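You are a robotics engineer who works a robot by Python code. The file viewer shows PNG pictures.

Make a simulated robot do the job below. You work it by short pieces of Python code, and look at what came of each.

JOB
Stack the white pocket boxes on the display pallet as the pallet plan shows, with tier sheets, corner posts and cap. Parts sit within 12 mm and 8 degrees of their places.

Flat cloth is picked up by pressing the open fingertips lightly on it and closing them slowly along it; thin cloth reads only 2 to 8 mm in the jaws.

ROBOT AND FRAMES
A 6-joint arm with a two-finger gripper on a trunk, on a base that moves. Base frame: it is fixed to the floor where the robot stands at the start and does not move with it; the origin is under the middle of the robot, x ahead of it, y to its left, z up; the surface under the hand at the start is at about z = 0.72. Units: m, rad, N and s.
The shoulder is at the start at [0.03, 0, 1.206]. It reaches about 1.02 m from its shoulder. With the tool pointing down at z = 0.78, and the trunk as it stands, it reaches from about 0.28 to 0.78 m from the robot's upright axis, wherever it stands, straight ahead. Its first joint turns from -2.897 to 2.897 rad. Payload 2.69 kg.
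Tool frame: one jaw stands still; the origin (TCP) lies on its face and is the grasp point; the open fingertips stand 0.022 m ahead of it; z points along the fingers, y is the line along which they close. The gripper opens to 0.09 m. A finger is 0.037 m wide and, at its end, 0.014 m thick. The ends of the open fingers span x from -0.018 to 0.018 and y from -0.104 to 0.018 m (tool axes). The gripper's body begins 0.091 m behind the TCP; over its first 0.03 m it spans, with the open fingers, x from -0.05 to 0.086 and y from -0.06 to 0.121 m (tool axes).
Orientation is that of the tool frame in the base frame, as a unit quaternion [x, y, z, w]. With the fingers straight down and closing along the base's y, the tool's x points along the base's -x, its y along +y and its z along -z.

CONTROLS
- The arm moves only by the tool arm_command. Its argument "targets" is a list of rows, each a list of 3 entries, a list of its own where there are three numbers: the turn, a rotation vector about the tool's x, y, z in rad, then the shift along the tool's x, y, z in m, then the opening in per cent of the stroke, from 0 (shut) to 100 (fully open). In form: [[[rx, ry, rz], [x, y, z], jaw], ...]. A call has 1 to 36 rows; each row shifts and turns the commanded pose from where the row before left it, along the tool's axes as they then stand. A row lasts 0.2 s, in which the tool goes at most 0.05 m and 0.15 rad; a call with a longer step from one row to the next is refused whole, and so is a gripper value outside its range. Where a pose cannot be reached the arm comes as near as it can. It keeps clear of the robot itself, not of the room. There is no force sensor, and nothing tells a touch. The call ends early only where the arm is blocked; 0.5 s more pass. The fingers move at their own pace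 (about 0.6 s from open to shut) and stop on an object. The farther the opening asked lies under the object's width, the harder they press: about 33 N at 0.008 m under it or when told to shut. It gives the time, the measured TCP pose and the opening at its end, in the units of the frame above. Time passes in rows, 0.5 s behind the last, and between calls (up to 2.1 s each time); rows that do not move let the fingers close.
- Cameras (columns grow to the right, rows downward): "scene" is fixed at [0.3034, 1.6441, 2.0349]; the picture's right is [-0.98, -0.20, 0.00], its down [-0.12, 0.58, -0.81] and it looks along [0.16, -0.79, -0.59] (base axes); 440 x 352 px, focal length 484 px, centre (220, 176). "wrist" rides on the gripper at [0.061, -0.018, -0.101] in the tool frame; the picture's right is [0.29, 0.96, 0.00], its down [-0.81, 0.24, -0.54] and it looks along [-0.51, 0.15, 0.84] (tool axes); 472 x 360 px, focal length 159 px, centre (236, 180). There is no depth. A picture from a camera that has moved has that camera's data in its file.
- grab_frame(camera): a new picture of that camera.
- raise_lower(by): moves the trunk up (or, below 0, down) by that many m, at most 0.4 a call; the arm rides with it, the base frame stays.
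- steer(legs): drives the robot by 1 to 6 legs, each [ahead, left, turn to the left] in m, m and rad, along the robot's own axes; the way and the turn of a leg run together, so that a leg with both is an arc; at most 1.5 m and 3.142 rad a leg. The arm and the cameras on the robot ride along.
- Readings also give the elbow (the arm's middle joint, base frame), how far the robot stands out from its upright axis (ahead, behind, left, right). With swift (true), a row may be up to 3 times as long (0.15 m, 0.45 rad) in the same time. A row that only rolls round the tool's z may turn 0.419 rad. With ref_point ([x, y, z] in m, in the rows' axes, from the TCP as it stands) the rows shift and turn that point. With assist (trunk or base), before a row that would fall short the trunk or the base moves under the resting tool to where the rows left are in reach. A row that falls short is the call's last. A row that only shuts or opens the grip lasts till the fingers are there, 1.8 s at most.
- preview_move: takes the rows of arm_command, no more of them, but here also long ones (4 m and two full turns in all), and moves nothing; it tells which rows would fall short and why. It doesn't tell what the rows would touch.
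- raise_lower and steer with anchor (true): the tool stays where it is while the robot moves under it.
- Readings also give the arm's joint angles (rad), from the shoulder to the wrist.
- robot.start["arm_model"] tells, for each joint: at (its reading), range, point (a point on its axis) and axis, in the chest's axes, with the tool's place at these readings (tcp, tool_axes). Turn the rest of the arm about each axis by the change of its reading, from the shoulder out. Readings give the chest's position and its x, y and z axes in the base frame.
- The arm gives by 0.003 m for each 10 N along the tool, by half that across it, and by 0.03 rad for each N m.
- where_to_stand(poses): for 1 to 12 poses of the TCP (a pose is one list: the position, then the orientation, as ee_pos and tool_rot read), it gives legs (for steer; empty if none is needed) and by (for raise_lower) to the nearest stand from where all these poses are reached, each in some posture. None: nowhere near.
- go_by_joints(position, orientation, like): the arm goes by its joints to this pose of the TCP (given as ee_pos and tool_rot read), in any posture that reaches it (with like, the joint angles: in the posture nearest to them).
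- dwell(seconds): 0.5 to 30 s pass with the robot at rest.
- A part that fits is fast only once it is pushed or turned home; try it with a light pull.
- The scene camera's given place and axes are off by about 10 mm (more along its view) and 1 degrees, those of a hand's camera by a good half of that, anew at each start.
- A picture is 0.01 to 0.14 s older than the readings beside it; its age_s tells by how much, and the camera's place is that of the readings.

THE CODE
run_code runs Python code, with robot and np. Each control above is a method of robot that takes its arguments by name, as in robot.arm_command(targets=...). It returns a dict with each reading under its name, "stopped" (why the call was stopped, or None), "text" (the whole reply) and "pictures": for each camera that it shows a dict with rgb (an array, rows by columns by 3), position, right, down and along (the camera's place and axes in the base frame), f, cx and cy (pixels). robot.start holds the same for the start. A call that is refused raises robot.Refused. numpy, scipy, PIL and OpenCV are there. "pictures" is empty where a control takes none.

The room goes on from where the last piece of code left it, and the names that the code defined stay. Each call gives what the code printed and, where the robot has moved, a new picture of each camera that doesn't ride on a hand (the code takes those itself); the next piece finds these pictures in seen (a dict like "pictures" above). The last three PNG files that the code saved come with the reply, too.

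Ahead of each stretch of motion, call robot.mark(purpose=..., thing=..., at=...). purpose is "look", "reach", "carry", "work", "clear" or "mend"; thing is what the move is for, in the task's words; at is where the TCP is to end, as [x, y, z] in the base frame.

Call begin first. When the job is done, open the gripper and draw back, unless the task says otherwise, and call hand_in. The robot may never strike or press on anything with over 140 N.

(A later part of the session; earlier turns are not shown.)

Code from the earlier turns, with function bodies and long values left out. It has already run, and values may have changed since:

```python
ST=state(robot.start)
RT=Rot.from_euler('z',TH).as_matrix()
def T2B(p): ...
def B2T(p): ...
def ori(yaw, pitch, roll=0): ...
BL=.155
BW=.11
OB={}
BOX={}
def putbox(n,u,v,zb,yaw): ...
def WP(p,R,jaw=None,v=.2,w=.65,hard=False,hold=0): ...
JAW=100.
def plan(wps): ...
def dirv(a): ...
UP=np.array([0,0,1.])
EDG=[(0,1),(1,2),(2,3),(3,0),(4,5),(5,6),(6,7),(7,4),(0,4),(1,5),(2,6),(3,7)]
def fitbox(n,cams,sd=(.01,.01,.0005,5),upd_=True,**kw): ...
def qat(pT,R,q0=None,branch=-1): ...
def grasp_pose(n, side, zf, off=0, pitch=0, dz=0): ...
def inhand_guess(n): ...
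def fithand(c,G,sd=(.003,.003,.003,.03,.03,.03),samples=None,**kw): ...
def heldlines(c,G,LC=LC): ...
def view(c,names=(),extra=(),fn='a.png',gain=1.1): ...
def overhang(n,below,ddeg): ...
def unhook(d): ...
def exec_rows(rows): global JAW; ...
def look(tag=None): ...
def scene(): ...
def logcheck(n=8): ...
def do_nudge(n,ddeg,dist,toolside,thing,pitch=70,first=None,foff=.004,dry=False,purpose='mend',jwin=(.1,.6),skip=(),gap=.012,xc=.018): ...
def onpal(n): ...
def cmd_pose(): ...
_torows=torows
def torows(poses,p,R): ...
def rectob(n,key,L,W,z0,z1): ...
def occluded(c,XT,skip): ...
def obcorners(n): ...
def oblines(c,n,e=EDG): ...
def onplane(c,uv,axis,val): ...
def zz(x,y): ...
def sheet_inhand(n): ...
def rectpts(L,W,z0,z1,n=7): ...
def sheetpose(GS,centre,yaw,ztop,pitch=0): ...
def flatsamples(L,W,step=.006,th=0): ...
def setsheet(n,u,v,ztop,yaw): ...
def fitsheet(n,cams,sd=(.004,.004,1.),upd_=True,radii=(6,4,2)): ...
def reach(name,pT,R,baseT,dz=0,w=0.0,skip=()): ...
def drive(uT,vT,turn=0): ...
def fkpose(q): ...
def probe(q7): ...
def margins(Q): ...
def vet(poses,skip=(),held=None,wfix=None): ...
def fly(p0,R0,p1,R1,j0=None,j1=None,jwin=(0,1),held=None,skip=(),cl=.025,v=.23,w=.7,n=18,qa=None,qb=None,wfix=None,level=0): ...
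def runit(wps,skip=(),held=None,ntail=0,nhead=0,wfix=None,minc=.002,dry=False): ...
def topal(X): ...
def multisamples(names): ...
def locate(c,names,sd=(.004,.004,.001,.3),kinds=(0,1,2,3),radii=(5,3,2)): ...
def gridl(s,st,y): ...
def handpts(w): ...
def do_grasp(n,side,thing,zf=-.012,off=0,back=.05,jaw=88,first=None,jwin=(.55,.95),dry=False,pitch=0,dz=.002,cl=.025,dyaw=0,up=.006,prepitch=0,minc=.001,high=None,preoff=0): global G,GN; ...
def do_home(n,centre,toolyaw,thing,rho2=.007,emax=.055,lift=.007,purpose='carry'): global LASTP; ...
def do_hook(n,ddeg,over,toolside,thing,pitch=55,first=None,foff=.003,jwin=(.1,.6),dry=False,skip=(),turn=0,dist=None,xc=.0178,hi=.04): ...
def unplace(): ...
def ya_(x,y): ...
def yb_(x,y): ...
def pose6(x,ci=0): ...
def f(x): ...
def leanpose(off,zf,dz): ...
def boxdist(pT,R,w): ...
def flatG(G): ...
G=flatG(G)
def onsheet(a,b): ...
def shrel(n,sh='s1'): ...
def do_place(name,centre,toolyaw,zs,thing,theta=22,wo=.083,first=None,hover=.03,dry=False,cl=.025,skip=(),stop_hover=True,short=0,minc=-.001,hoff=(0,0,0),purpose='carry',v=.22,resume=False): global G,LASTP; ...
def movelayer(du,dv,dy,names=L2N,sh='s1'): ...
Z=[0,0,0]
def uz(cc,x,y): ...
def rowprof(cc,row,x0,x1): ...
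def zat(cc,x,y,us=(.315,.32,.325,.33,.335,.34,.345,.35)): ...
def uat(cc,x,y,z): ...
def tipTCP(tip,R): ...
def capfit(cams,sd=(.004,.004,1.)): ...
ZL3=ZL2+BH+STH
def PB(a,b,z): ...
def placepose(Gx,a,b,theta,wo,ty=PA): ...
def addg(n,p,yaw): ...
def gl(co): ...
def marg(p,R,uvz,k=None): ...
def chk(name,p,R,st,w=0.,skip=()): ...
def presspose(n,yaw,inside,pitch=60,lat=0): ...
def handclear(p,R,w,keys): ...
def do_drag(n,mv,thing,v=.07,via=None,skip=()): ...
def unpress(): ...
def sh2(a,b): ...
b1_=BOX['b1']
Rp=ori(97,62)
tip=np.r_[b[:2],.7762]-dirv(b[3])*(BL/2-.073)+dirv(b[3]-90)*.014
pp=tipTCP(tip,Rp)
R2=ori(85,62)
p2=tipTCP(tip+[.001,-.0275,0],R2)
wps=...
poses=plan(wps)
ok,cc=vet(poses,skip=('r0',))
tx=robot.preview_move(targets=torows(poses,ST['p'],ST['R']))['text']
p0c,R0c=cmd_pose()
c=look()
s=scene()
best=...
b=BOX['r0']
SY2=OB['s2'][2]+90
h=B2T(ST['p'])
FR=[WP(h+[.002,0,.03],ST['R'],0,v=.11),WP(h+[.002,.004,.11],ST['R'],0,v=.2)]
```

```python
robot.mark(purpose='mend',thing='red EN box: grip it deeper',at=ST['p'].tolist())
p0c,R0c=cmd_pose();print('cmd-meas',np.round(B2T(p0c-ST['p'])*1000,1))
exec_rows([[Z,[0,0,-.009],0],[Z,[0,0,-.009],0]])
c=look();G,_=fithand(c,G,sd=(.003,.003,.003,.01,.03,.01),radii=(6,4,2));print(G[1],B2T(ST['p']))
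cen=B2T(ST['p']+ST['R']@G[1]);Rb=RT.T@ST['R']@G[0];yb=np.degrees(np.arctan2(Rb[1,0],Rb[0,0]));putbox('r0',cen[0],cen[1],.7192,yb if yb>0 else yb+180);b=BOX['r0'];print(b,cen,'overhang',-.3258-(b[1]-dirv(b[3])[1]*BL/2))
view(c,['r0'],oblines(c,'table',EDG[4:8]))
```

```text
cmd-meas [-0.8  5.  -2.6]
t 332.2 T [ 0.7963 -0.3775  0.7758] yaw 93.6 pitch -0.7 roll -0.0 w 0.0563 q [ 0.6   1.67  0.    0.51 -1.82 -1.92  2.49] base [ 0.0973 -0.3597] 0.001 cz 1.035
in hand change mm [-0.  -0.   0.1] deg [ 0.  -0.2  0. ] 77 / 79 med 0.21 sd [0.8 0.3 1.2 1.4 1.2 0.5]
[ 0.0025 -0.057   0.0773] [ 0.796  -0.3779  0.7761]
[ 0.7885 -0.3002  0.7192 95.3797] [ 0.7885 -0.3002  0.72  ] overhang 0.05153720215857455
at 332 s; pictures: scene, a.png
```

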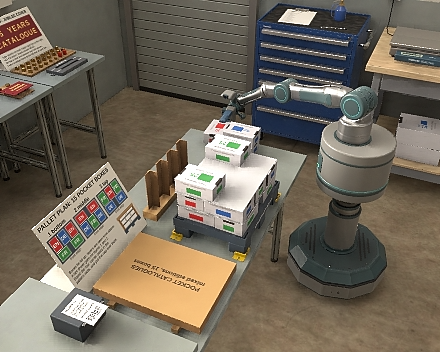

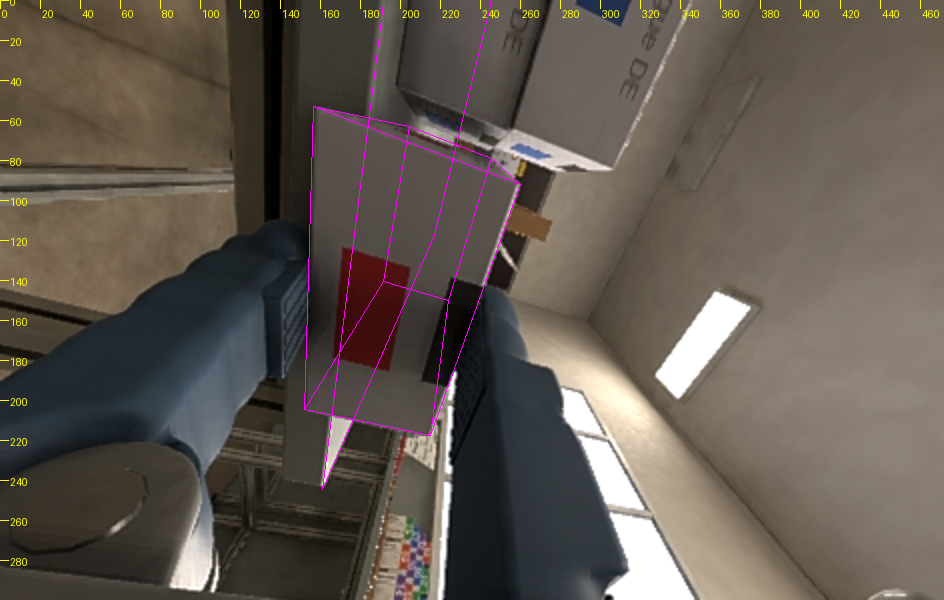

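```python
exec_rows([[Z,[0,.003,0],0],[Z,[0,.002,0],82.],[Z,[0,.001,.009],82.],[Z,[0,0,.009],82.]])
c=look();fitbox('r0',[c],sd=(.003,.003,.0003,2),radii=(6,4,2));G=inhand_guess('r0');print(G[1],B2T(ST['p']),'face at',G[1][2]-BL/2)
view(c,['r0'])
```

```text
t 334.0 T [ 0.795  -0.3577  0.7777] yaw 93.7 pitch 0.4 roll -0.0 w 0.0739 q [ 0.57  1.59  0.    0.66 -1.84 -1.88  2.42] base [ 0.0973 -0.3598] 0.001 cz 1.0352
r0 [ 0.7899 -0.2988  0.7193 95.005 ] change [ 1.3  1.4  0.1 -0.4] 75 / 86 med 0.27 sd [1.7 1.1 0.3 1. ]
[ 0.0014 -0.0583  0.0593] [ 0.7951 -0.3575  0.7781] face at -0.018185804549733203
at 334 s; pictures: scene, a.png
```

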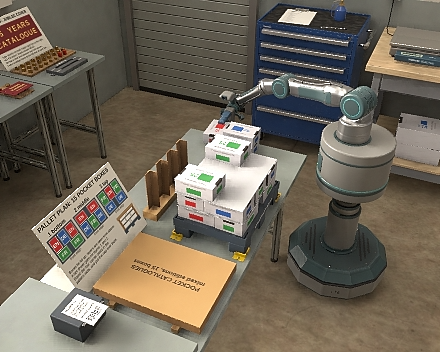

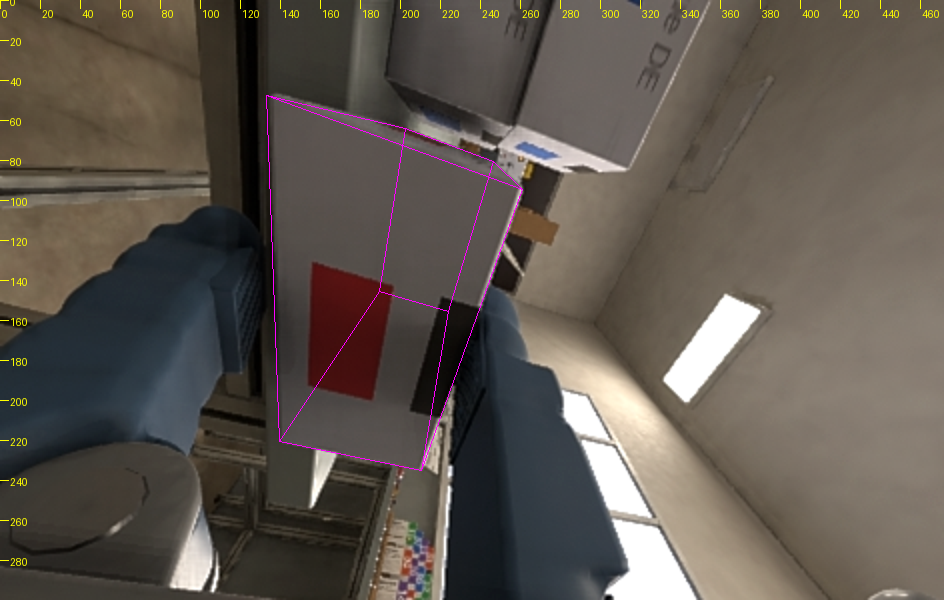

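```python
exec_rows([[Z,[0,-.0005,-.007],82.],[Z,Z,82.],[Z,Z,0]])
c=look();G=inhand_guess('r0');G,_=fithand(c,G,sd=(.003,.003,.003,.01,.03,.01),radii=(6,4,2));print(G[1],'face at',G[1][2]-BL/2,ST['w']);view(c,extra=heldlines(c,G))
del OB['r0'];del BOX['r0']
h=B2T(ST['p']);FR=[WP(h+[.002,0,.03],ST['R'],0,v=.11),WP(h+[.002,.004,.11],ST['R'],0,v=.2)]
try: do_place('L3bm',sh2(.0575,.001),SY2,ZL3,'red EN box to layer 3, back middle',theta=22,wo=.083,hover=.07,short=.007,cl=.03,first=FR,dry=True)
except AssertionError as e: print(e)
```

```text
t 335.5 T [ 0.7961 -0.364   0.7761] yaw 93.4 pitch 0.4 roll -0.0 w 0.0596 q [ 0.58  1.61  0.    0.63 -1.84 -1.88  2.43] base [ 0.0973 -0.3599] 0.001 cz 1.0352
in hand change mm [ 0.2  0.1 -0.4] deg [ 0.1 -0.2  0.7] 70 / 72 med 0.23 sd [0.9 0.3 1.1 1.4 1.1 0.5]
[ 0.002  -0.0568  0.0661] face at -0.011364427716399991 0.0596
set short by 0.0409, tip clear 0.0070
fly viol 0.000; rows 27 dq 0.18 margin 0.13 near [(0.013, 'b1', 'HELD', 0), (0.02, 'L3bl', 'HELD', 26), (0.02, 'L3br', 'HELD', 26), (0.021, 'b0', 'HELD', 0)] 
rows 32 dq 0.18 margin 0.13 near [(0.0, 's2', 'HELD', 31), (0.003, 'L2br', 'HELD', 31), (0.004, 'L2bl', 'HELD', 31), (0.013, 'b1', 'HELD', 0)] 
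every row is in reach NOT RUN
at 336 s; pictures: scene, a.png
```

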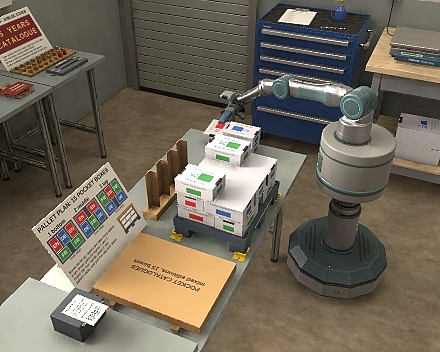

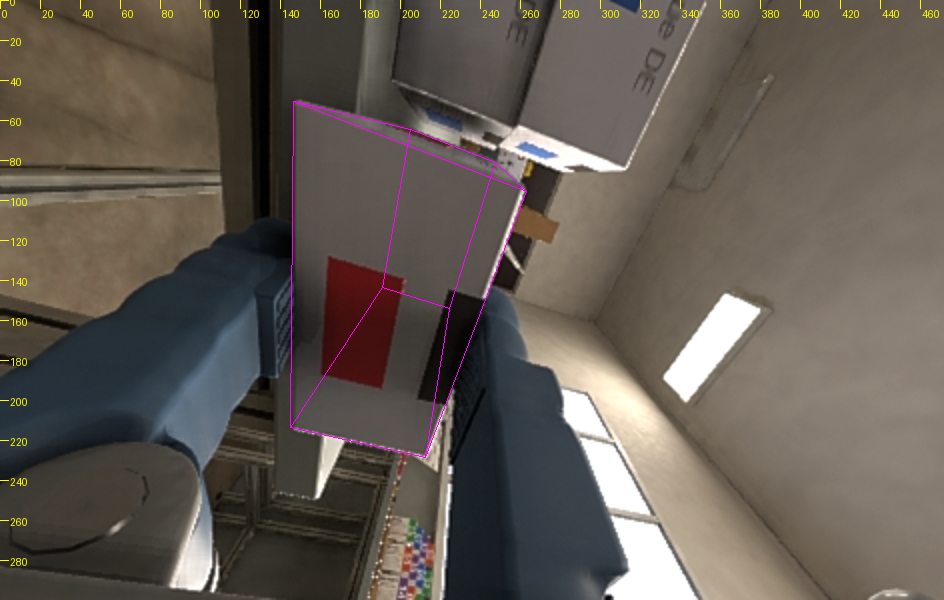

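```python
do_place('L3bm',sh2(.0575,.001),SY2,ZL3,'red EN box to layer 3, back middle',theta=22,wo=.083,hover=.076,short=.007,cl=.03,first=FR)
c=look();s=scene();fitsheet('s2',[c,s],radii=(5,3,2))
for n_ in('L3bl','L3br'): fitbox(n_,[c,s],sd=(.003,.003,.0003,2),radii=(5,3,2))
print(onpal('L3bm'),[shrel(n_,'s2') for n_ in('L3bl','L3bm','L3br')])
```

```text
set short by 0.0409, tip clear 0.0070
fly viol 0.000; rows 27 dq 0.18 margin 0.13 near [(0.013, 'b1', 'HELD', 0), (0.021, 'b0', 'HELD', 0), (0.024, 'L3bl', 'HELD', 26), (0.025, 'L3br', 'HELD', 26)] 
rows 33 dq 0.18 margin 0.13 near [(0.0, 's2', 'HELD', 32), (0.003, 'L2br', 'HELD', 32), (0.004, 'L2bl', 'HELD', 32), (0.013, 'b1', 'HELD', 0)] 
t 341.8 T [0.4786 0.2553 1.1055] yaw -2.1 pitch 23.3 roll -1.5 w 0.0591 q [-1.12  0.65  0.    1.39  1.87 -1.24  0.36] base [ 0.0973 -0.3598] 0.001 cz 1.0353
in hand change mm [ 0.4  0.3 -0.2] deg [-0.2  0.8 -0.3] 77 / 82 med 0.22 sd [0.9 0.4 1.1 1.4 1.  0.6]
set short by 0.0408, tip clear 0.0067
rows 6 dq 0.05 margin 0.77 near [(0.001, 's2', 'HELD', 5), (0.003, 'L2br', 'HELD', 5), (0.004, 'L2bl', 'HELD', 5), (0.013, 'L3bl', 'HELD', 0)] 
t 345.2 T [0.4829 0.2463 1.0319] yaw -2.7 pitch 21.6 roll -1.3 w 0.0829 q [-1.12  0.72  0.    1.48  1.78 -1.22  0.55] base [ 0.0973 -0.3598] 0.001 cz 1.0352
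set err [ 2.9 -2.9 -0.1]
L3bm off target mm [ 0.3 -0.4] yaw -0.6 tilt -0.0 dz -0.0005 126 143 0.11 | past tip 0.0209
s2 on pallet [0.0036 0.0031] yaw -90.93 table [0.4964 0.2496] 121 124 0.08 [2.1 2.4 1. ]
L3bl [ 0.5564  0.3746  0.9259 -0.7259] change [-0.1  0.3  0.1 -0.2] 311 / 320 med 0.09 sd [1.3 1.5 0.9 1.3]
L3br [ 0.5524  0.1256  0.9246 -0.1396] change [ 0.2  1.8 -0.3  0.3] 412 / 416 med 0.1 sd [1.  2.1 0.9 0.6]
[ 0.062   0.0017 -1.4694] [array([ 0.059 ,  0.1254, -0.2631]), array([ 0.0584, -0.0004, -0.5429]), array([ 0.057 , -0.1235,  0.3231])]
at 345 s; pictures: scene, a.png, b.png
```

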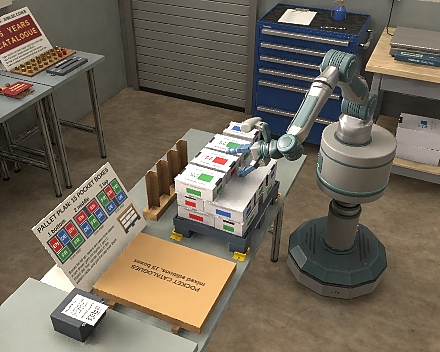

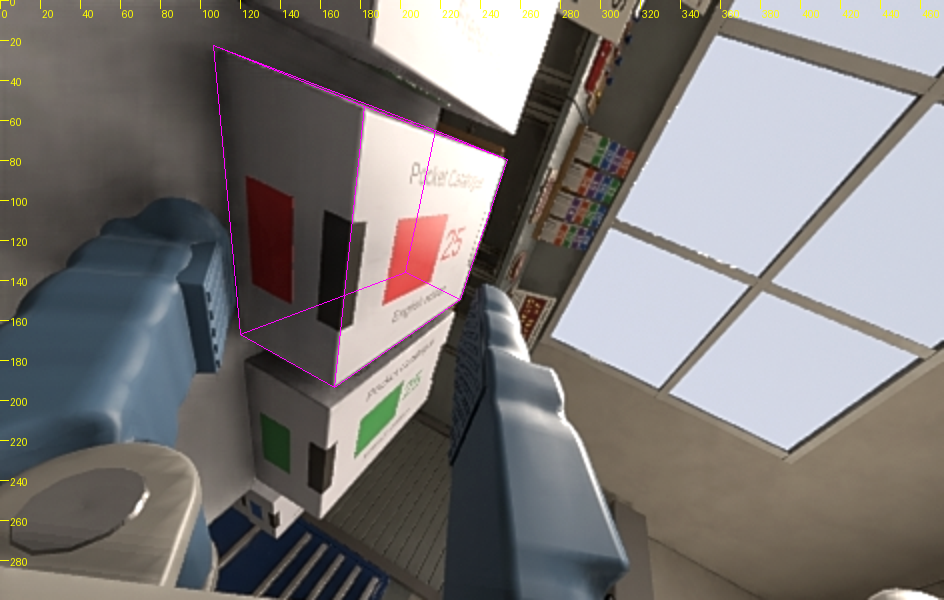

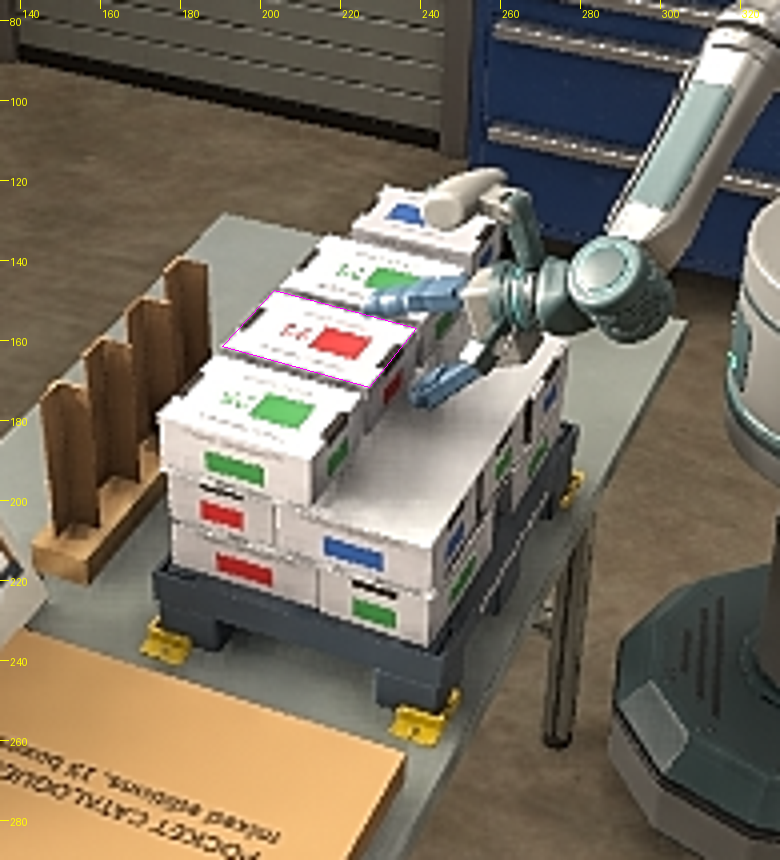

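```python
def do_grasp(n,side,thing,zf=-.012,off=0,back=.05,jaw=88,first=None,jwin=(.55,.95),dry=False,pitch=0,dz=.002,cl=.025,dyaw=0,up=.006,prepitch=0,minc=.001,high=None,preoff=0):
    global G,GN
    pg,Rg,yaw,half=grasp_pose(n,side,zf,off,pitch,dz=dz);yaw+=dyaw;Rg=ori(yaw,pitch);d=dirv(yaw);lat=dirv(yaw+90)*preoff;pre=pg-d*back+UP*up+lat;Rpre=ori(yaw,pitch+prepitch)
    robot.mark(purpose='reach',thing=thing,at=T2B(pg).tolist())
    first=first or [];ps=B2T(first[-1]['p']) if first else B2T(ST['p']);Rs=first[-1]['R'] if first else ST['R'];j0=first[-1]['jaw'] if first else JAW
    mid=fly(ps,Rs,pre,Rpre,j0,jaw,jwin,cl=cl)
    wps=first+mid+[WP(pg-d*.012+UP*.005+lat*.7,ori(yaw,pitch+prepitch*.3),jaw,v=.09),WP(pg,Rg,jaw,v=.06,hard=True)]
    poses=plan(wps);ok,cc=vet(poses[len(first)+1:]);tx=robot.preview_move(targets=torows(poses,ST['p'],ST['R'])[:36])['text']
    if dry or not tx.startswith('every') or not ok or cc<minc: print(tx,'NOT RUN');assert dry;return
    exec_rows(torows(poses,ST['p'],ST['R']))
    c=look();fitbox(n,[c],sd=(.003,.003,.0003,2),radii=(6,4,2));G=inhand_guess(n);e=(G[1][2]-half)-zf;print('face at %.4f'%(G[1][2]-half))
    Z=[0,0,0];exec_rows(([[Z,[0,0,float(np.clip(e,0,.008))],jaw]] if e>.0022 else [])+[[Z,Z,0]])
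    c=look();print('T',B2T(ST['p']),'aim',pg,'w',ST['w']);G=inhand_guess(n);G,_=fithand(c,G,sd=(.003,.003,.003,.01,.03,.01),radii=(6,4,2));GN=n;print(G[1],'face at %.4f'%(G[1][2]-half));view(c,extra=heldlines(c,G))
    del OB[n];del BOX[n]
print(overhang('b1','b0',-90))
do_hook('b1',-90,.039,0,'blue DE box',pitch=45,first=unplace(),dry=True)
```

```text
0.002387340764786911
fly viol 0.000; free part: rows 14 dq 0.18 margin 0.26 near [(0.013, 's2', 'mov', 0), (0.016, 'L2fm', 'mov', 0), (0.024, 'L3br', 'mov', 3), (0.026, 'L3bm', 'mov', 3)] 
rows 20 dq 0.18 margin 0.22 near [(0.013, 's2', 'mov', 0), (0.016, 'L2fm', 'mov', 0), (0.024, 'L3br', 'mov', 3), (0.026, 'L3bm', 'mov', 3)] 
every row is in reach NOT RUN
at 345 s; pictures: scene
```

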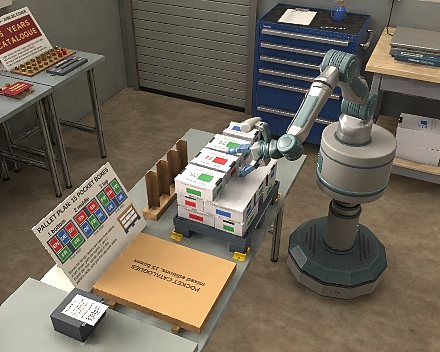

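```python
HD=do_hook('b1',-90,.039,0,'blue DE box',pitch=45,first=unplace())
c=look();fitbox('b0',[c],sd=(.003,.003,.0003,2),radii=(5,3,2));print(overhang('b1','b0',-90));b=BOX['b1'];putbox('b1',b[0],b[1],.776,b[3])
do_grasp('b1',90,'blue DE box',zf=-.011,first=unhook(HD),dry=True)
```

```text
fly viol 0.000; free part: rows 14 dq 0.18 margin 0.26 near [(0.013, 's2', 'mov', 0), (0.016, 'L2fm', 'mov', 0), (0.024, 'L3br', 'mov', 3), (0.026, 'L3bm', 'mov', 3)] 
rows 20 dq 0.18 margin 0.22 near [(0.013, 's2', 'mov', 0), (0.016, 'L2fm', 'mov', 0), (0.024, 'L3br', 'mov', 3), (0.026, 'L3bm', 'mov', 3)] 
t 349.5 T [ 0.642 -0.205  0.827] yaw 0.8 pitch 45.1 roll 0.0 w 0.0004 q [-0.16  0.58  0.    2.34  0.49 -0.58  1.43] base [ 0.0973 -0.3598] 0.001 cz 1.0356
err mm [ 0.   2.5 -0.9]
b1 [ 0.6388 -0.2801  0.777   0.4331] change [-1.3 -1.2  1.2 -0.4] 235 / 239 med 0.12 sd [0.4 1.7 0.9 1.2]
overhang 0.0386544148451894
b0 [ 0.641  -0.2398  0.7187 -0.1216] change [-0.1  1.6  0.  -0.8] 127 / 127 med 0.18 sd [0.6 0.3 0.8 0.3]
0.04028900904727189
fly viol 0.002; rows 17 dq 0.39 margin 0.17 near [(0.002, 'b1', 'fix', 16), (0.014, 'table', 'mov', 16), (0.016, 'b0', 'mov', 16), (0.204, 'self', 'wrist', 2)] 
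every row is in reach NOT RUN
at 350 s; pictures: scene, a.png, b.png
```

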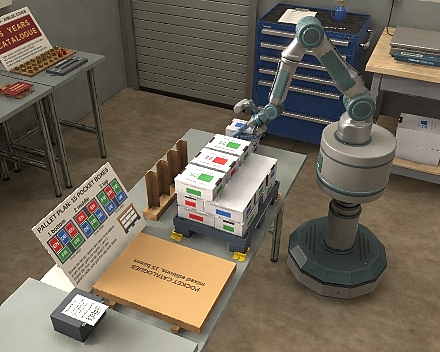

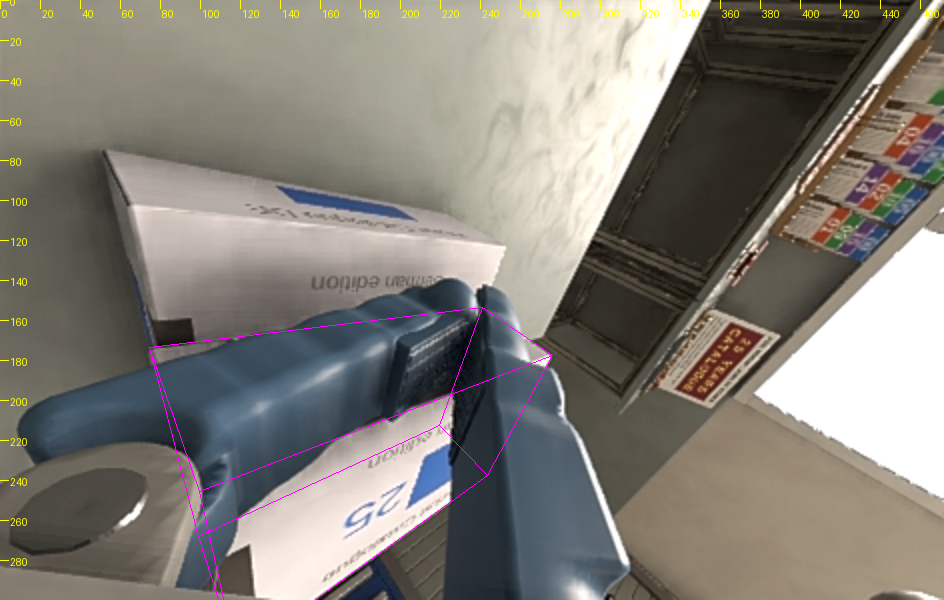

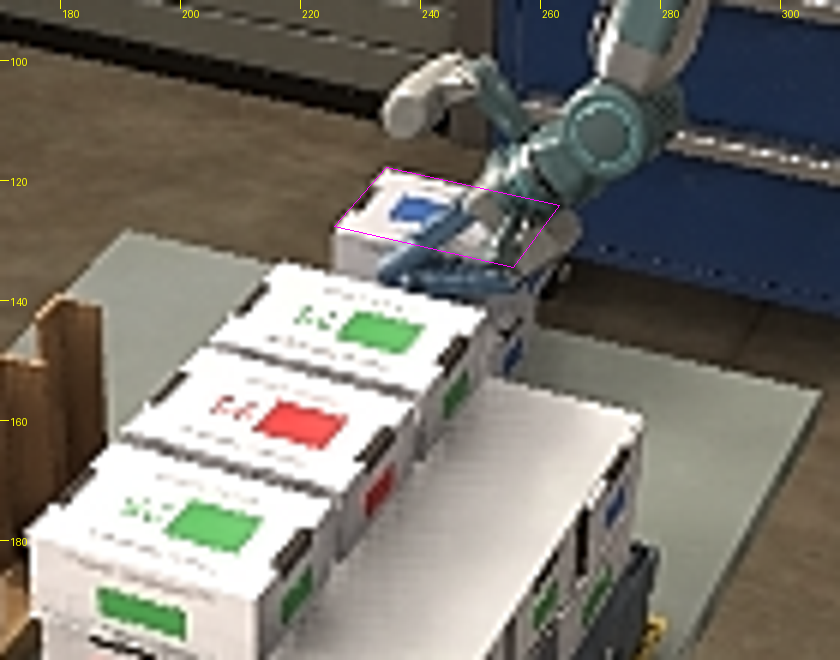

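```python
do_grasp('b1',90,'blue DE box',zf=-.011,first=unhook(HD),dz=.003)
DEL=.020;SY2=OB['s2'][2]+90
try: do_place('L3fl',sh2(-.079,.102),SY2,ZL3,'blue DE box to layer 3, front left',theta=27,wo=.075,hover=.035,hoff=(-.012,0,0),short=.002,cl=.03,dry=True)
except AssertionError as e: print(e)
```

```text
fly viol 0.002; rows 17 dq 0.38 margin 0.17 near [(0.003, 'b1', 'fix', 16), (0.015, 'table', 'mov', 16), (0.016, 'b0', 'mov', 16), (0.204, 'self', 'wrist', 2)] 
t 354.8 T [ 0.6385 -0.3238  0.8346] yaw 90.5 pitch -0.0 roll 0.3 w 0.0783 q [ 0.62  1.13  0.    1.66 -1.94 -1.7   1.9 ] base [ 0.0973 -0.3598] 0.001 cz 1.0357
b1 [ 0.6383 -0.28    0.7775  0.3153] change [-0.5  0.1  1.5 -0.1] 94 / 109 med 0.3 sd [0.6 0.6 0.3 0.7]
face at -0.0112
t 355.8 T [ 0.6385 -0.3239  0.8343] yaw 90.5 pitch -0.2 roll 0.0 w 0.0596 q [ 0.62  1.13  0.    1.65 -1.94 -1.71  1.9 ] base [ 0.0973 -0.3598] 0.001 cz 1.0358
T [ 0.6389 -0.3237  0.834 ] aim [ 0.6391 -0.3241  0.8361] w 0.0596
in hand change mm [-0.4 -0.2 -0.1] deg [-0.3  0.   0.1] 88 / 96 med 0.21 sd [0.3 0.4 0.6 1.9 0.6 0.4]
[-0.0001 -0.0566  0.0436] face at -0.0114
set short by 0.0424, tip clear 0.0037
fly viol 0.001; rows 29 dq 0.18 margin 0.13 near [(0.006, 'b0', 'mov', 0), (0.015, 'L3bl', 'HELD', 26), (0.015, 'L3bm', 'HELD', 26), (0.029, 'b0', 'HELD', 0)] 
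rows 33 dq 0.18 margin 0.13 near [(0.0, 's2', 'HELD', 32), (0.004, 'L2fl', 'HELD', 32), (0.004, 'L2fm', 'HELD', 32), (0.006, 'b0', 'mov', 0)] 
every row is in reach NOT RUN
at 356 s; pictures: scene, a.png
```

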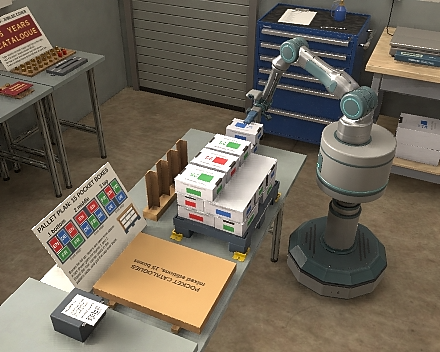

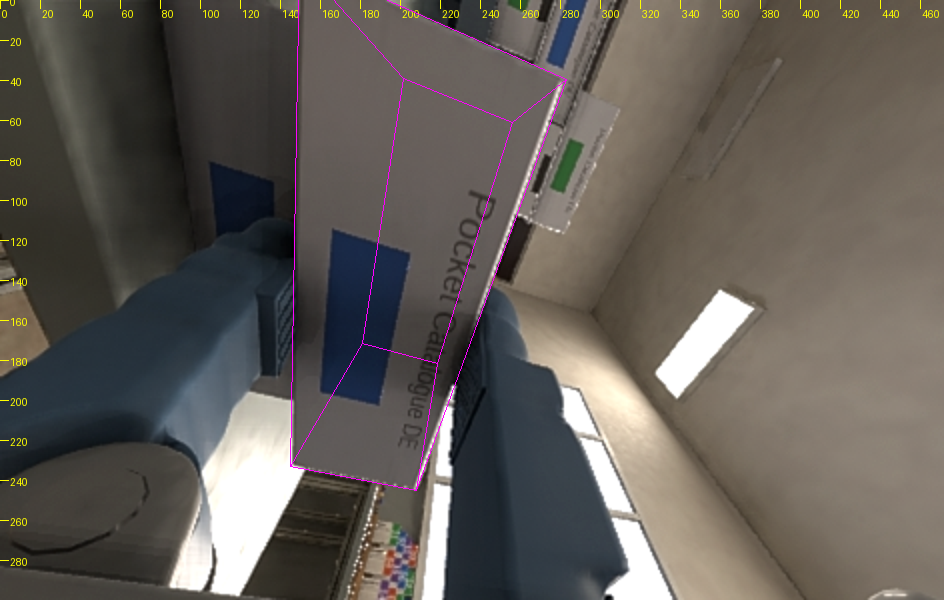

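```python
do_place('L3fl',sh2(-.079,.102),SY2,ZL3,'blue DE box to layer 3, front left',theta=27,wo=.075,hover=.045,hoff=(-.02,0,0),short=.002,cl=.03)
c=look();s=scene();fitsheet('s2',[c,s],radii=(5,3,2),upd_=False)
for n_ in('L3bl','L3bm'): fitbox(n_,[s],sd=(.003,.003,.0003,2),radii=(3,2),upd_=False)
print(onpal('L3fl'),shrel('L3fl','s2'))
```

```text
set short by 0.0424, tip clear 0.0037
fly viol 0.000; rows 28 dq 0.18 margin 0.10 near [(0.007, 'b0', 'mov', 0), (0.022, 'L3br', 'wrist', 14), (0.024, 'L3bl', 'HELD', 25), (0.024, 'L3bm', 'HELD', 25)] 
rows 32 dq 0.18 margin 0.10 near [(0.0, 's2', 'HELD', 31), (0.004, 'L2fl', 'HELD', 31), (0.004, 'L2fm', 'HELD', 31), (0.007, 'b0', 'mov', 0)] 
t 362.8 T [0.3493 0.3519 1.0668] yaw -0.6 pitch 27.5 roll 0.0 w 0.0596 q [-1.32  0.88  0.    1.03  2.02 -1.41  0.3 ] base [ 0.0973 -0.3598] 0.001 cz 1.0349
in hand change mm [-0.2 -0.1  0.6] deg [ 0.1 -0.2 -0.3] 96 / 104 med 0.19 sd [0.3 0.3 0.6 1.3 0.6 0.3]
set short by 0.0420, tip clear 0.0041
rows 4 dq 0.03 margin 0.61 near [(0.0, 's2', 'HELD', 3), (0.004, 'L2fl', 'HELD', 3), (0.004, 'L2fm', 'HELD', 3), (0.018, 's2', 'mov', 3)] 
t 365.4 T [0.3689 0.354  1.0208] yaw -0.1 pitch 26.4 roll 0.3 w 0.0748 q [-1.29  0.93  0.    1.07  1.98 -1.35  0.38] base [ 0.0973 -0.3598] 0.001 cz 1.0355
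set err [ 0.4  0.3 -0.6]
L3fl off target mm [-14.9   0.3] yaw -0.1 tilt 0.2 dz -0.0009 136 145 0.12 | past tip 0.0056
s2 on pallet [0.0048 0.0027] yaw -90.53 table [0.4975 0.2492] 127 132 0.11 [1.1 2.5 0.7]
L3bl [ 0.5566  0.3745  0.9259 -0.5412] change [ 0.2 -0.   0.   0.2] 274 / 275 med 0.1 sd [1.5 2.  0.9 1.7]
L3bm [ 0.5548  0.249   0.9252 -1.1656] change [-0.   0.2 -0.  -0.2] 176 / 176 med 0.06 sd [1.8 2.6 0.9 2.1]
[ -0.0886   0.1068 -91.0043] [ -0.0939   0.1022 -90.0778]
at 365 s; pictures: scene, a.png, b.png
```

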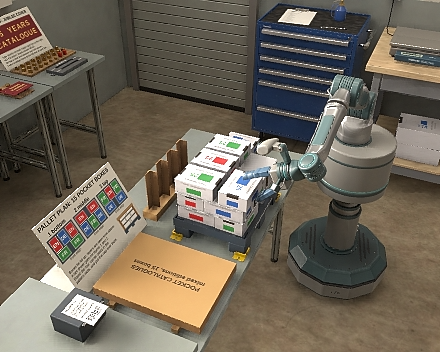

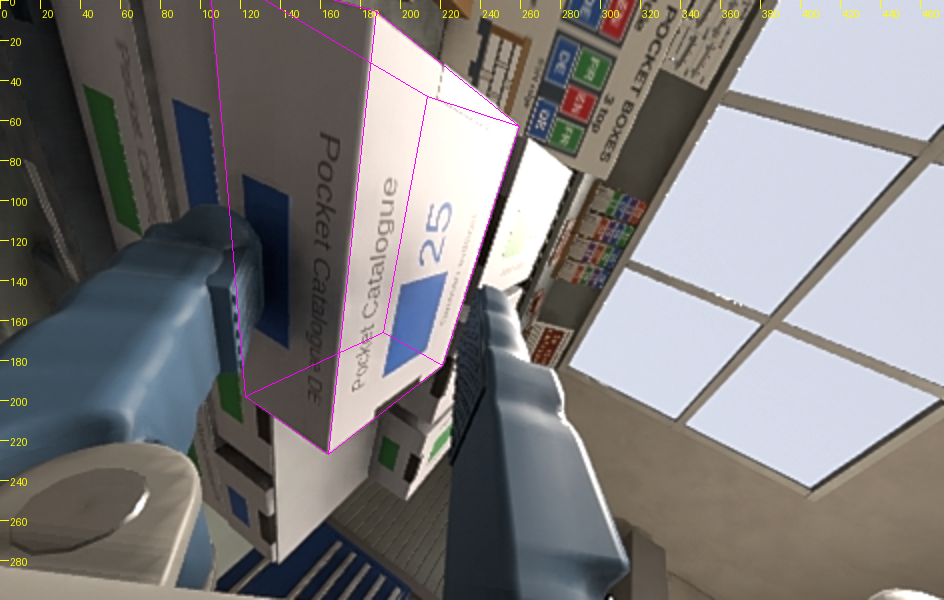

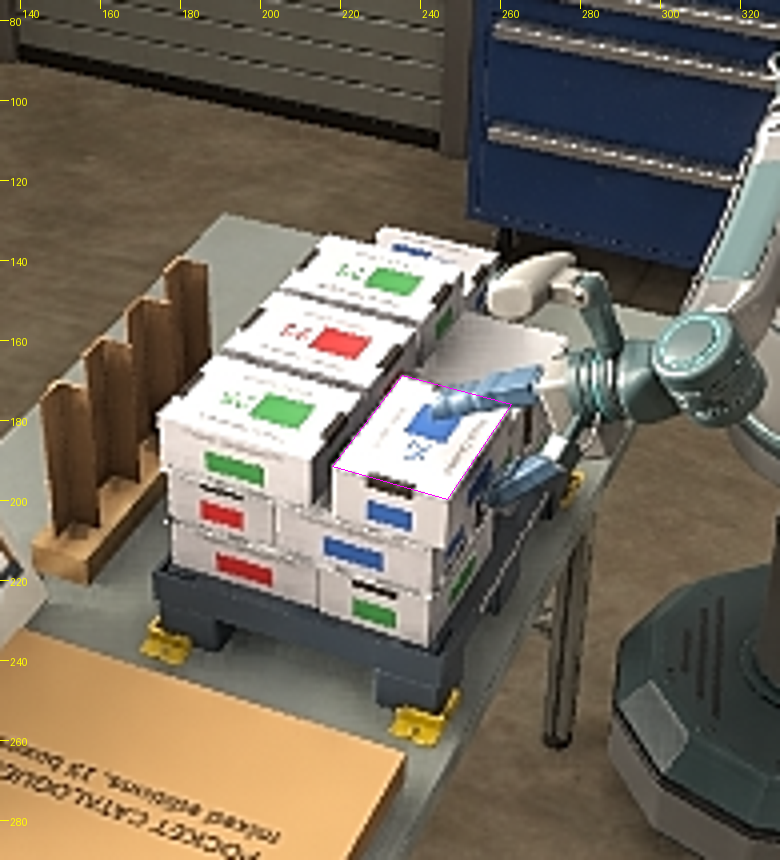

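```python
do_home('L3fl',sh2(-.0775,.102),SY2,'blue DE box of layer 3, front left: push it home',lift=.011)
c=look();s=scene();fitsheet('s2',[c,s],radii=(5,3,2),upd_=False);print(shrel('L3fl','s2'))
for n_ in('L3bl','L3bm','L3fl'): fitbox(n_,[s],sd=(.003,.003,.0003,2),radii=(3,2),upd_=False)
fitbox('b0',[s],sd=(.003,.003,.0003,2),radii=(3,2),upd_=False)
b=BOX['b0'];dist=(b[1]-BW/2)-(-.3278-.039);print(dist)
do_hook('b0',-90,0,0,'blue DE box',pitch=45,first=unplace(),dist=dist,dry=True)
```

```text
push 0.0164 at offset 0.000, advance 0.0209
rows 6 dq 0.02 margin 0.64 near [(0.014, 's2', 'mov', 4), (0.017, 'L2fl', 'mov', 4), (0.039, 'L2fm', 'mov', 4), (0.071, 's1', 'mov', 0)] 
t 367.0 T [0.3886 0.3527 1.0313] yaw -0.3 pitch 27.3 roll 0.0 w 0.0757 q [-1.26  0.92  0.    1.05  2.   -1.34  0.33] base [ 0.0973 -0.3598] 0.001 cz 1.0356
err mm [-1.5  0.  -0.4]
L3fl [  0.4182   0.3522   0.924  -90.459 ] change [-1.5 -0.3 -1.2  0.1] 131 / 147 med 0.1 sd [0.5 0.5 0.5 0.3]
on pallet [ -0.0737   0.1063 -90.9228]
s2 on pallet [0.0047 0.002 ] yaw -90.28 table [0.4975 0.2486] 164 168 0.14 [0.5 2.3 0.3]
[ -0.079    0.1019 -89.9963]
L3bl [ 0.5567  0.3746  0.926  -0.4966] change [0.3 0.  0.  0.2] 250 / 251 med 0.1 sd [1.7 2.  0.9 1.7]
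L3bm [ 0.5547  0.2489  0.9252 -1.1726] change [-0.1  0.1 -0.  -0.2] 164 / 165 med 0.05 sd [1.9 2.6 0.9 2.1]
L3fl [  0.4172   0.3522   0.924  -90.3708] change [-1.   0.  -0.   0.1] 279 / 287 med 0.06 sd [1.4 2.  0.9 1.4]
b0 [ 0.6393 -0.2398  0.7187 -0.8216] change [-1.7 -0.  -0.  -0.7] 113 / 116 med 0.09 sd [3.7 5.  0.9 4. ]
0.0720088450268212
fly viol 0.000; free part: rows 20 dq 0.14 margin 0.34 near [(0.01, 'L3fl', 'mov', 0), (0.022, 'L3br', 'hinge', 13), (0.023, 's2', 'mov', 0), (0.026, 'L2fl', 'mov', 0)] 
rows 29 dq 0.14 margin 0.24 near [(0.01, 'L3fl', 'mov', 0), (0.022, 'L3br', 'hinge', 13), (0.023, 's2', 'mov', 0), (0.026, 'L2fl', 'mov', 0)] 
every row is in reach NOT RUN
at 367 s; pictures: scene, a.png
```

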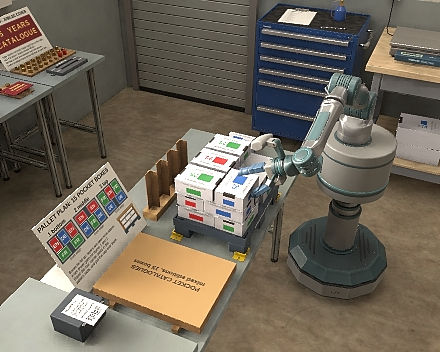

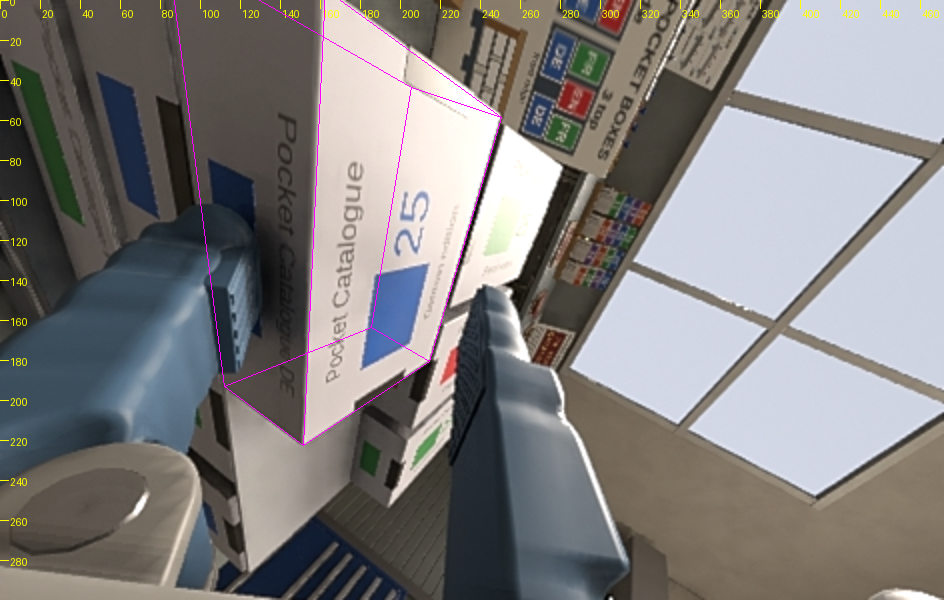

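```python
HD=do_hook('b0',-90,0,0,'blue DE box',pitch=45,first=unplace(),dist=dist)
c=look();b=BOX['b0'];putbox('b0',b[0],b[1],.7192,b[3]);print('overhang',-.328-(b[1]-BW/2));view(c,['b0'],oblines(c,'table',EDG[4:8]))
do_grasp('b0',90,'blue DE box',zf=-.011,first=unhook(HD),dz=.0035,dry=True)
pg_,Rg_,y_,_=grasp_pose('b0',90,-.011,dz=.002);print(handclear(pg_,Rg_,.058,('table',)))
```

```text
fly viol 0.000; free part: rows 20 dq 0.14 margin 0.34 near [(0.01, 'L3fl', 'mov', 0), (0.022, 'L3br', 'hinge', 13), (0.023, 's2', 'mov', 0), (0.026, 'L2fl', 'mov', 0)] 
rows 29 dq 0.14 margin 0.24 near [(0.01, 'L3fl', 'mov', 0), (0.022, 'L3br', 'hinge', 13), (0.023, 's2', 'mov', 0), (0.026, 'L2fl', 'mov', 0)] 
t 373.2 T [ 0.6454 -0.2411  0.7715] yaw -0.1 pitch 45.0 roll 0.1 w 0.0 q [-0.08  0.73  0.    2.34  0.34 -0.73  1.54] base [ 0.0973 -0.3598] 0.001 cz 1.0347
err mm [ 1.4 -2.1  0.7]
b0 [ 0.6422 -0.3154  0.7199 -0.2629] change [ 1.3 -1.5  1.1 -0.1] 202 / 204 med 0.13 sd [0.4 2.1 1.  1.2]
overhang 0.042354358366258504
fly viol 0.000; rows 16 dq 0.43 margin 0.15 near [(0.003, 'b0', 'fix', 15), (0.018, 'table', 'mov', 15), (0.174, 'self', 'wrist', 0), (0.228, 'pallet', 'cam', 0)] 
every row is in reach NOT RUN
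[0.0078]
at 373 s; pictures: scene, b.png, a.png
```

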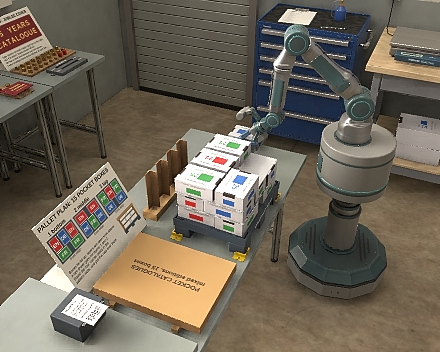

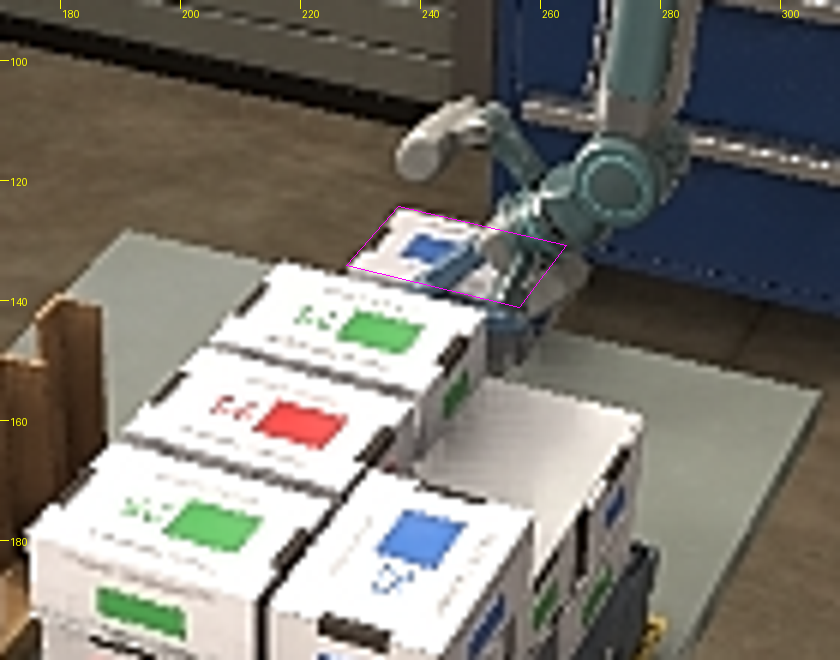

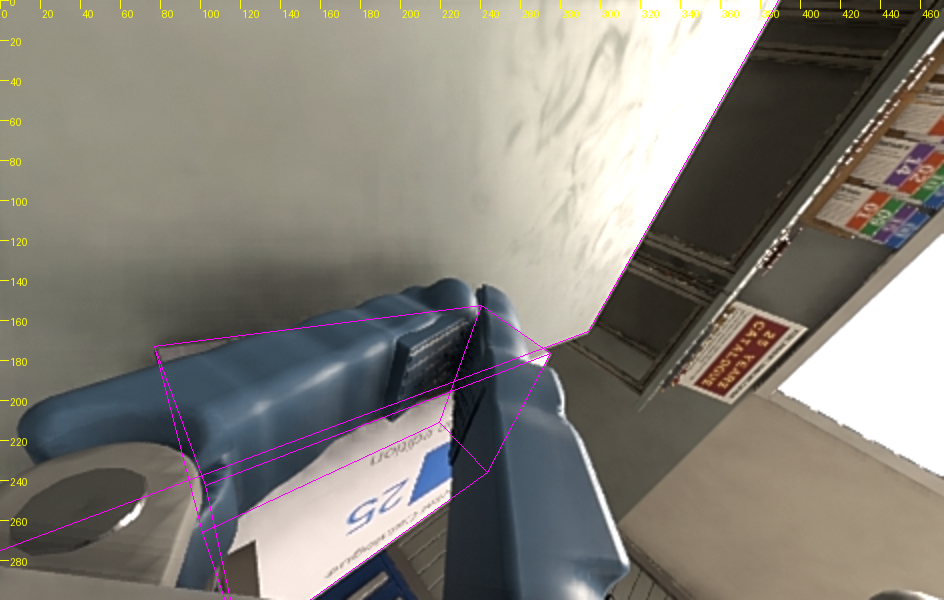

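```python
b=BOX['b0'];putbox('b0',b[0],b[1],.7196,b[3])
do_grasp('b0',90,'blue DE box',zf=-.011,first=unhook(HD),dz=.0035,cl=.03,up=.008)
DEL=.018;SY2=OB['s2'][2]+90
try: do_place('L3fr',sh2(-.079,-.102),SY2,ZL3,'blue DE box to layer 3, front right',theta=27,wo=.075,hover=.045,hoff=(-.02,-.005,0),short=.002,cl=.03,dry=True)
except AssertionError as e: print(e)
```

```text
fly viol 0.000; rows 16 dq 0.42 margin 0.15 near [(0.003, 'b0', 'fix', 15), (0.018, 'table', 'mov', 15), (0.173, 'self', 'wrist', 1), (0.233, 'pallet', 'cam', 0)] 
t 378.0 T [ 0.644  -0.3594  0.7787] yaw 89.6 pitch 0.1 roll -0.1 w 0.0786 q [ 0.68  1.27  0.    1.52 -1.98 -1.71  1.89] base [ 0.0973 -0.3598] 0.001 cz 1.0344
b0 [ 0.6413 -0.3146  0.7195 -0.2627] change [-0.9  0.7 -0.1  0. ] 98 / 113 med 0.29 sd [0.6 0.6 0.2 0.7]
face at -0.0097
t 379.6 T [ 0.6424 -0.3586  0.7777] yaw 89.6 pitch 0.2 roll 0.1 w 0.0588 q [ 0.68  1.26  0.    1.52 -1.98 -1.71  1.89] base [ 0.0973 -0.3599] 0.001 cz 1.0344
T [ 0.6424 -0.3593  0.7781] aim [ 0.642  -0.3594  0.7802] w 0.0588
in hand change mm [0.8 1.8 1.6] deg [-0.  -0.4 -0.4] 88 / 101 med 0.33 sd [0.3 0.4 0.8 1.5 0.8 0.4]
[ 0.0017 -0.0567  0.0465] face at -0.0085
set short by 0.0379, tip clear 0.0053
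fly viol 0.001; rows 25 dq 0.21 margin 0.18 near [(0.008, 'table', 'mov', 0), (0.024, 'L3br', 'HELD', 22), (0.025, 'L3bm', 'HELD', 22), (0.03, 'L3br', 'cam', 13)] 
rows 29 dq 0.21 margin 0.18 near [(0.001, 's2', 'HELD', 28), (0.004, 'L2fm', 'HELD', 28), (0.004, 'L2fr', 'HELD', 28), (0.008, 'table', 'mov', 0)] 
every row is in reach NOT RUN
at 380 s; pictures: scene, a.png
```

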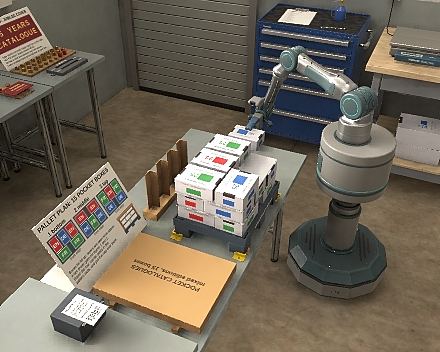

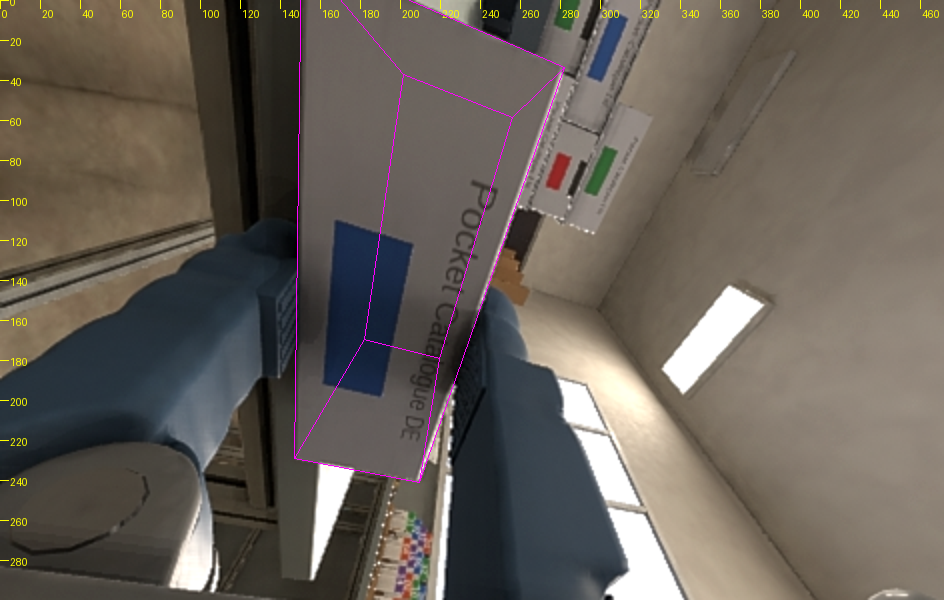

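```python
do_place('L3fr',sh2(-.079,-.102),SY2,ZL3,'blue DE box to layer 3, front right',theta=27,wo=.075,hover=.045,hoff=(-.02,-.005,0),short=.002,cl=.03)
c=look();s=scene();fitsheet('s2',[c,s],radii=(5,3,2),upd_=False)
for n_ in('L3br','L3bm','L3fl'): fitbox(n_,[s],sd=(.003,.003,.0003,2),radii=(3,2),upd_=False)
print(onpal('L3fr'),shrel('L3fr','s2'))
```

```text
set short by 0.0379, tip clear 0.0053
fly viol 0.001; rows 25 dq 0.21 margin 0.18 near [(0.008, 'table', 'mov', 0), (0.024, 'L3br', 'HELD', 22), (0.025, 'L3bm', 'HELD', 22), (0.03, 'L3br', 'cam', 13)] 
rows 29 dq 0.21 margin 0.18 near [(0.001, 's2', 'HELD', 28), (0.004, 'L2fm', 'HELD', 28), (0.004, 'L2fr', 'HELD', 28), (0.008, 'table', 'mov', 0)] 
t 385.9 T [0.3493 0.1422 1.0666] yaw -0.2 pitch 27.4 roll 0.6 w 0.0588 q [-1.31  0.38  0.    1.91  1.93 -1.25  0.67] base [ 0.0973 -0.3598] 0.001 cz 1.0358
in hand change mm [-0.   0.1  0. ] deg [0.2 0.3 0.1] 97 / 105 med 0.2 sd [0.3 0.3 0.6 1.5 0.6 0.3]
set short by 0.0380, tip clear 0.0052
rows 4 dq 0.04 margin 0.64 near [(0.0, 's2', 'HELD', 3), (0.004, 'L2fm', 'HELD', 3), (0.004, 'L2fr', 'HELD', 3), (0.015, 'L3br', 'HELD', 3)] 
t 388.5 T [0.371  0.1461 1.0224] yaw -0.9 pitch 26.8 roll -0.1 w 0.0749 q [-1.27  0.47  0.    1.92  1.87 -1.2   0.76] base [ 0.0973 -0.3598] 0.001 cz 1.0358
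set err [ 1.1 -0.7 -0. ]
L3fr off target mm [-9.5 -1. ] yaw -0.3 tilt 0.2 dz -0.0006 151 160 0.17 | past tip 0.0088
s2 on pallet [ 0.0048 -0.0001] yaw -90.21 table [0.4975 0.2465] 91 91 0.25 [2.8 5.9 1.5]
L3br [ 0.5518  0.1242  0.9247 -0.3226] change [-0.6 -1.4  0.  -0.2] 155 / 157 med 0.07 sd [2.4 3.  0.9 2.4]
L3bm [ 0.5546  0.2489  0.9252 -1.316 ] change [-0.2  0.1 -0.  -0.3] 162 / 163 med 0.06 sd [1.9 2.6 0.9 2.2]
L3fl [  0.4174   0.3522   0.924  -90.1541] change [-0.8  0.  -0.   0.3] 297 / 297 med 0.06 sd [1.2 1.9 0.9 1.3]
[ -0.0865  -0.0986 -91.2584] [ -0.0885  -0.1031 -90.3319]
at 389 s; pictures: scene, a.png, b.png
```

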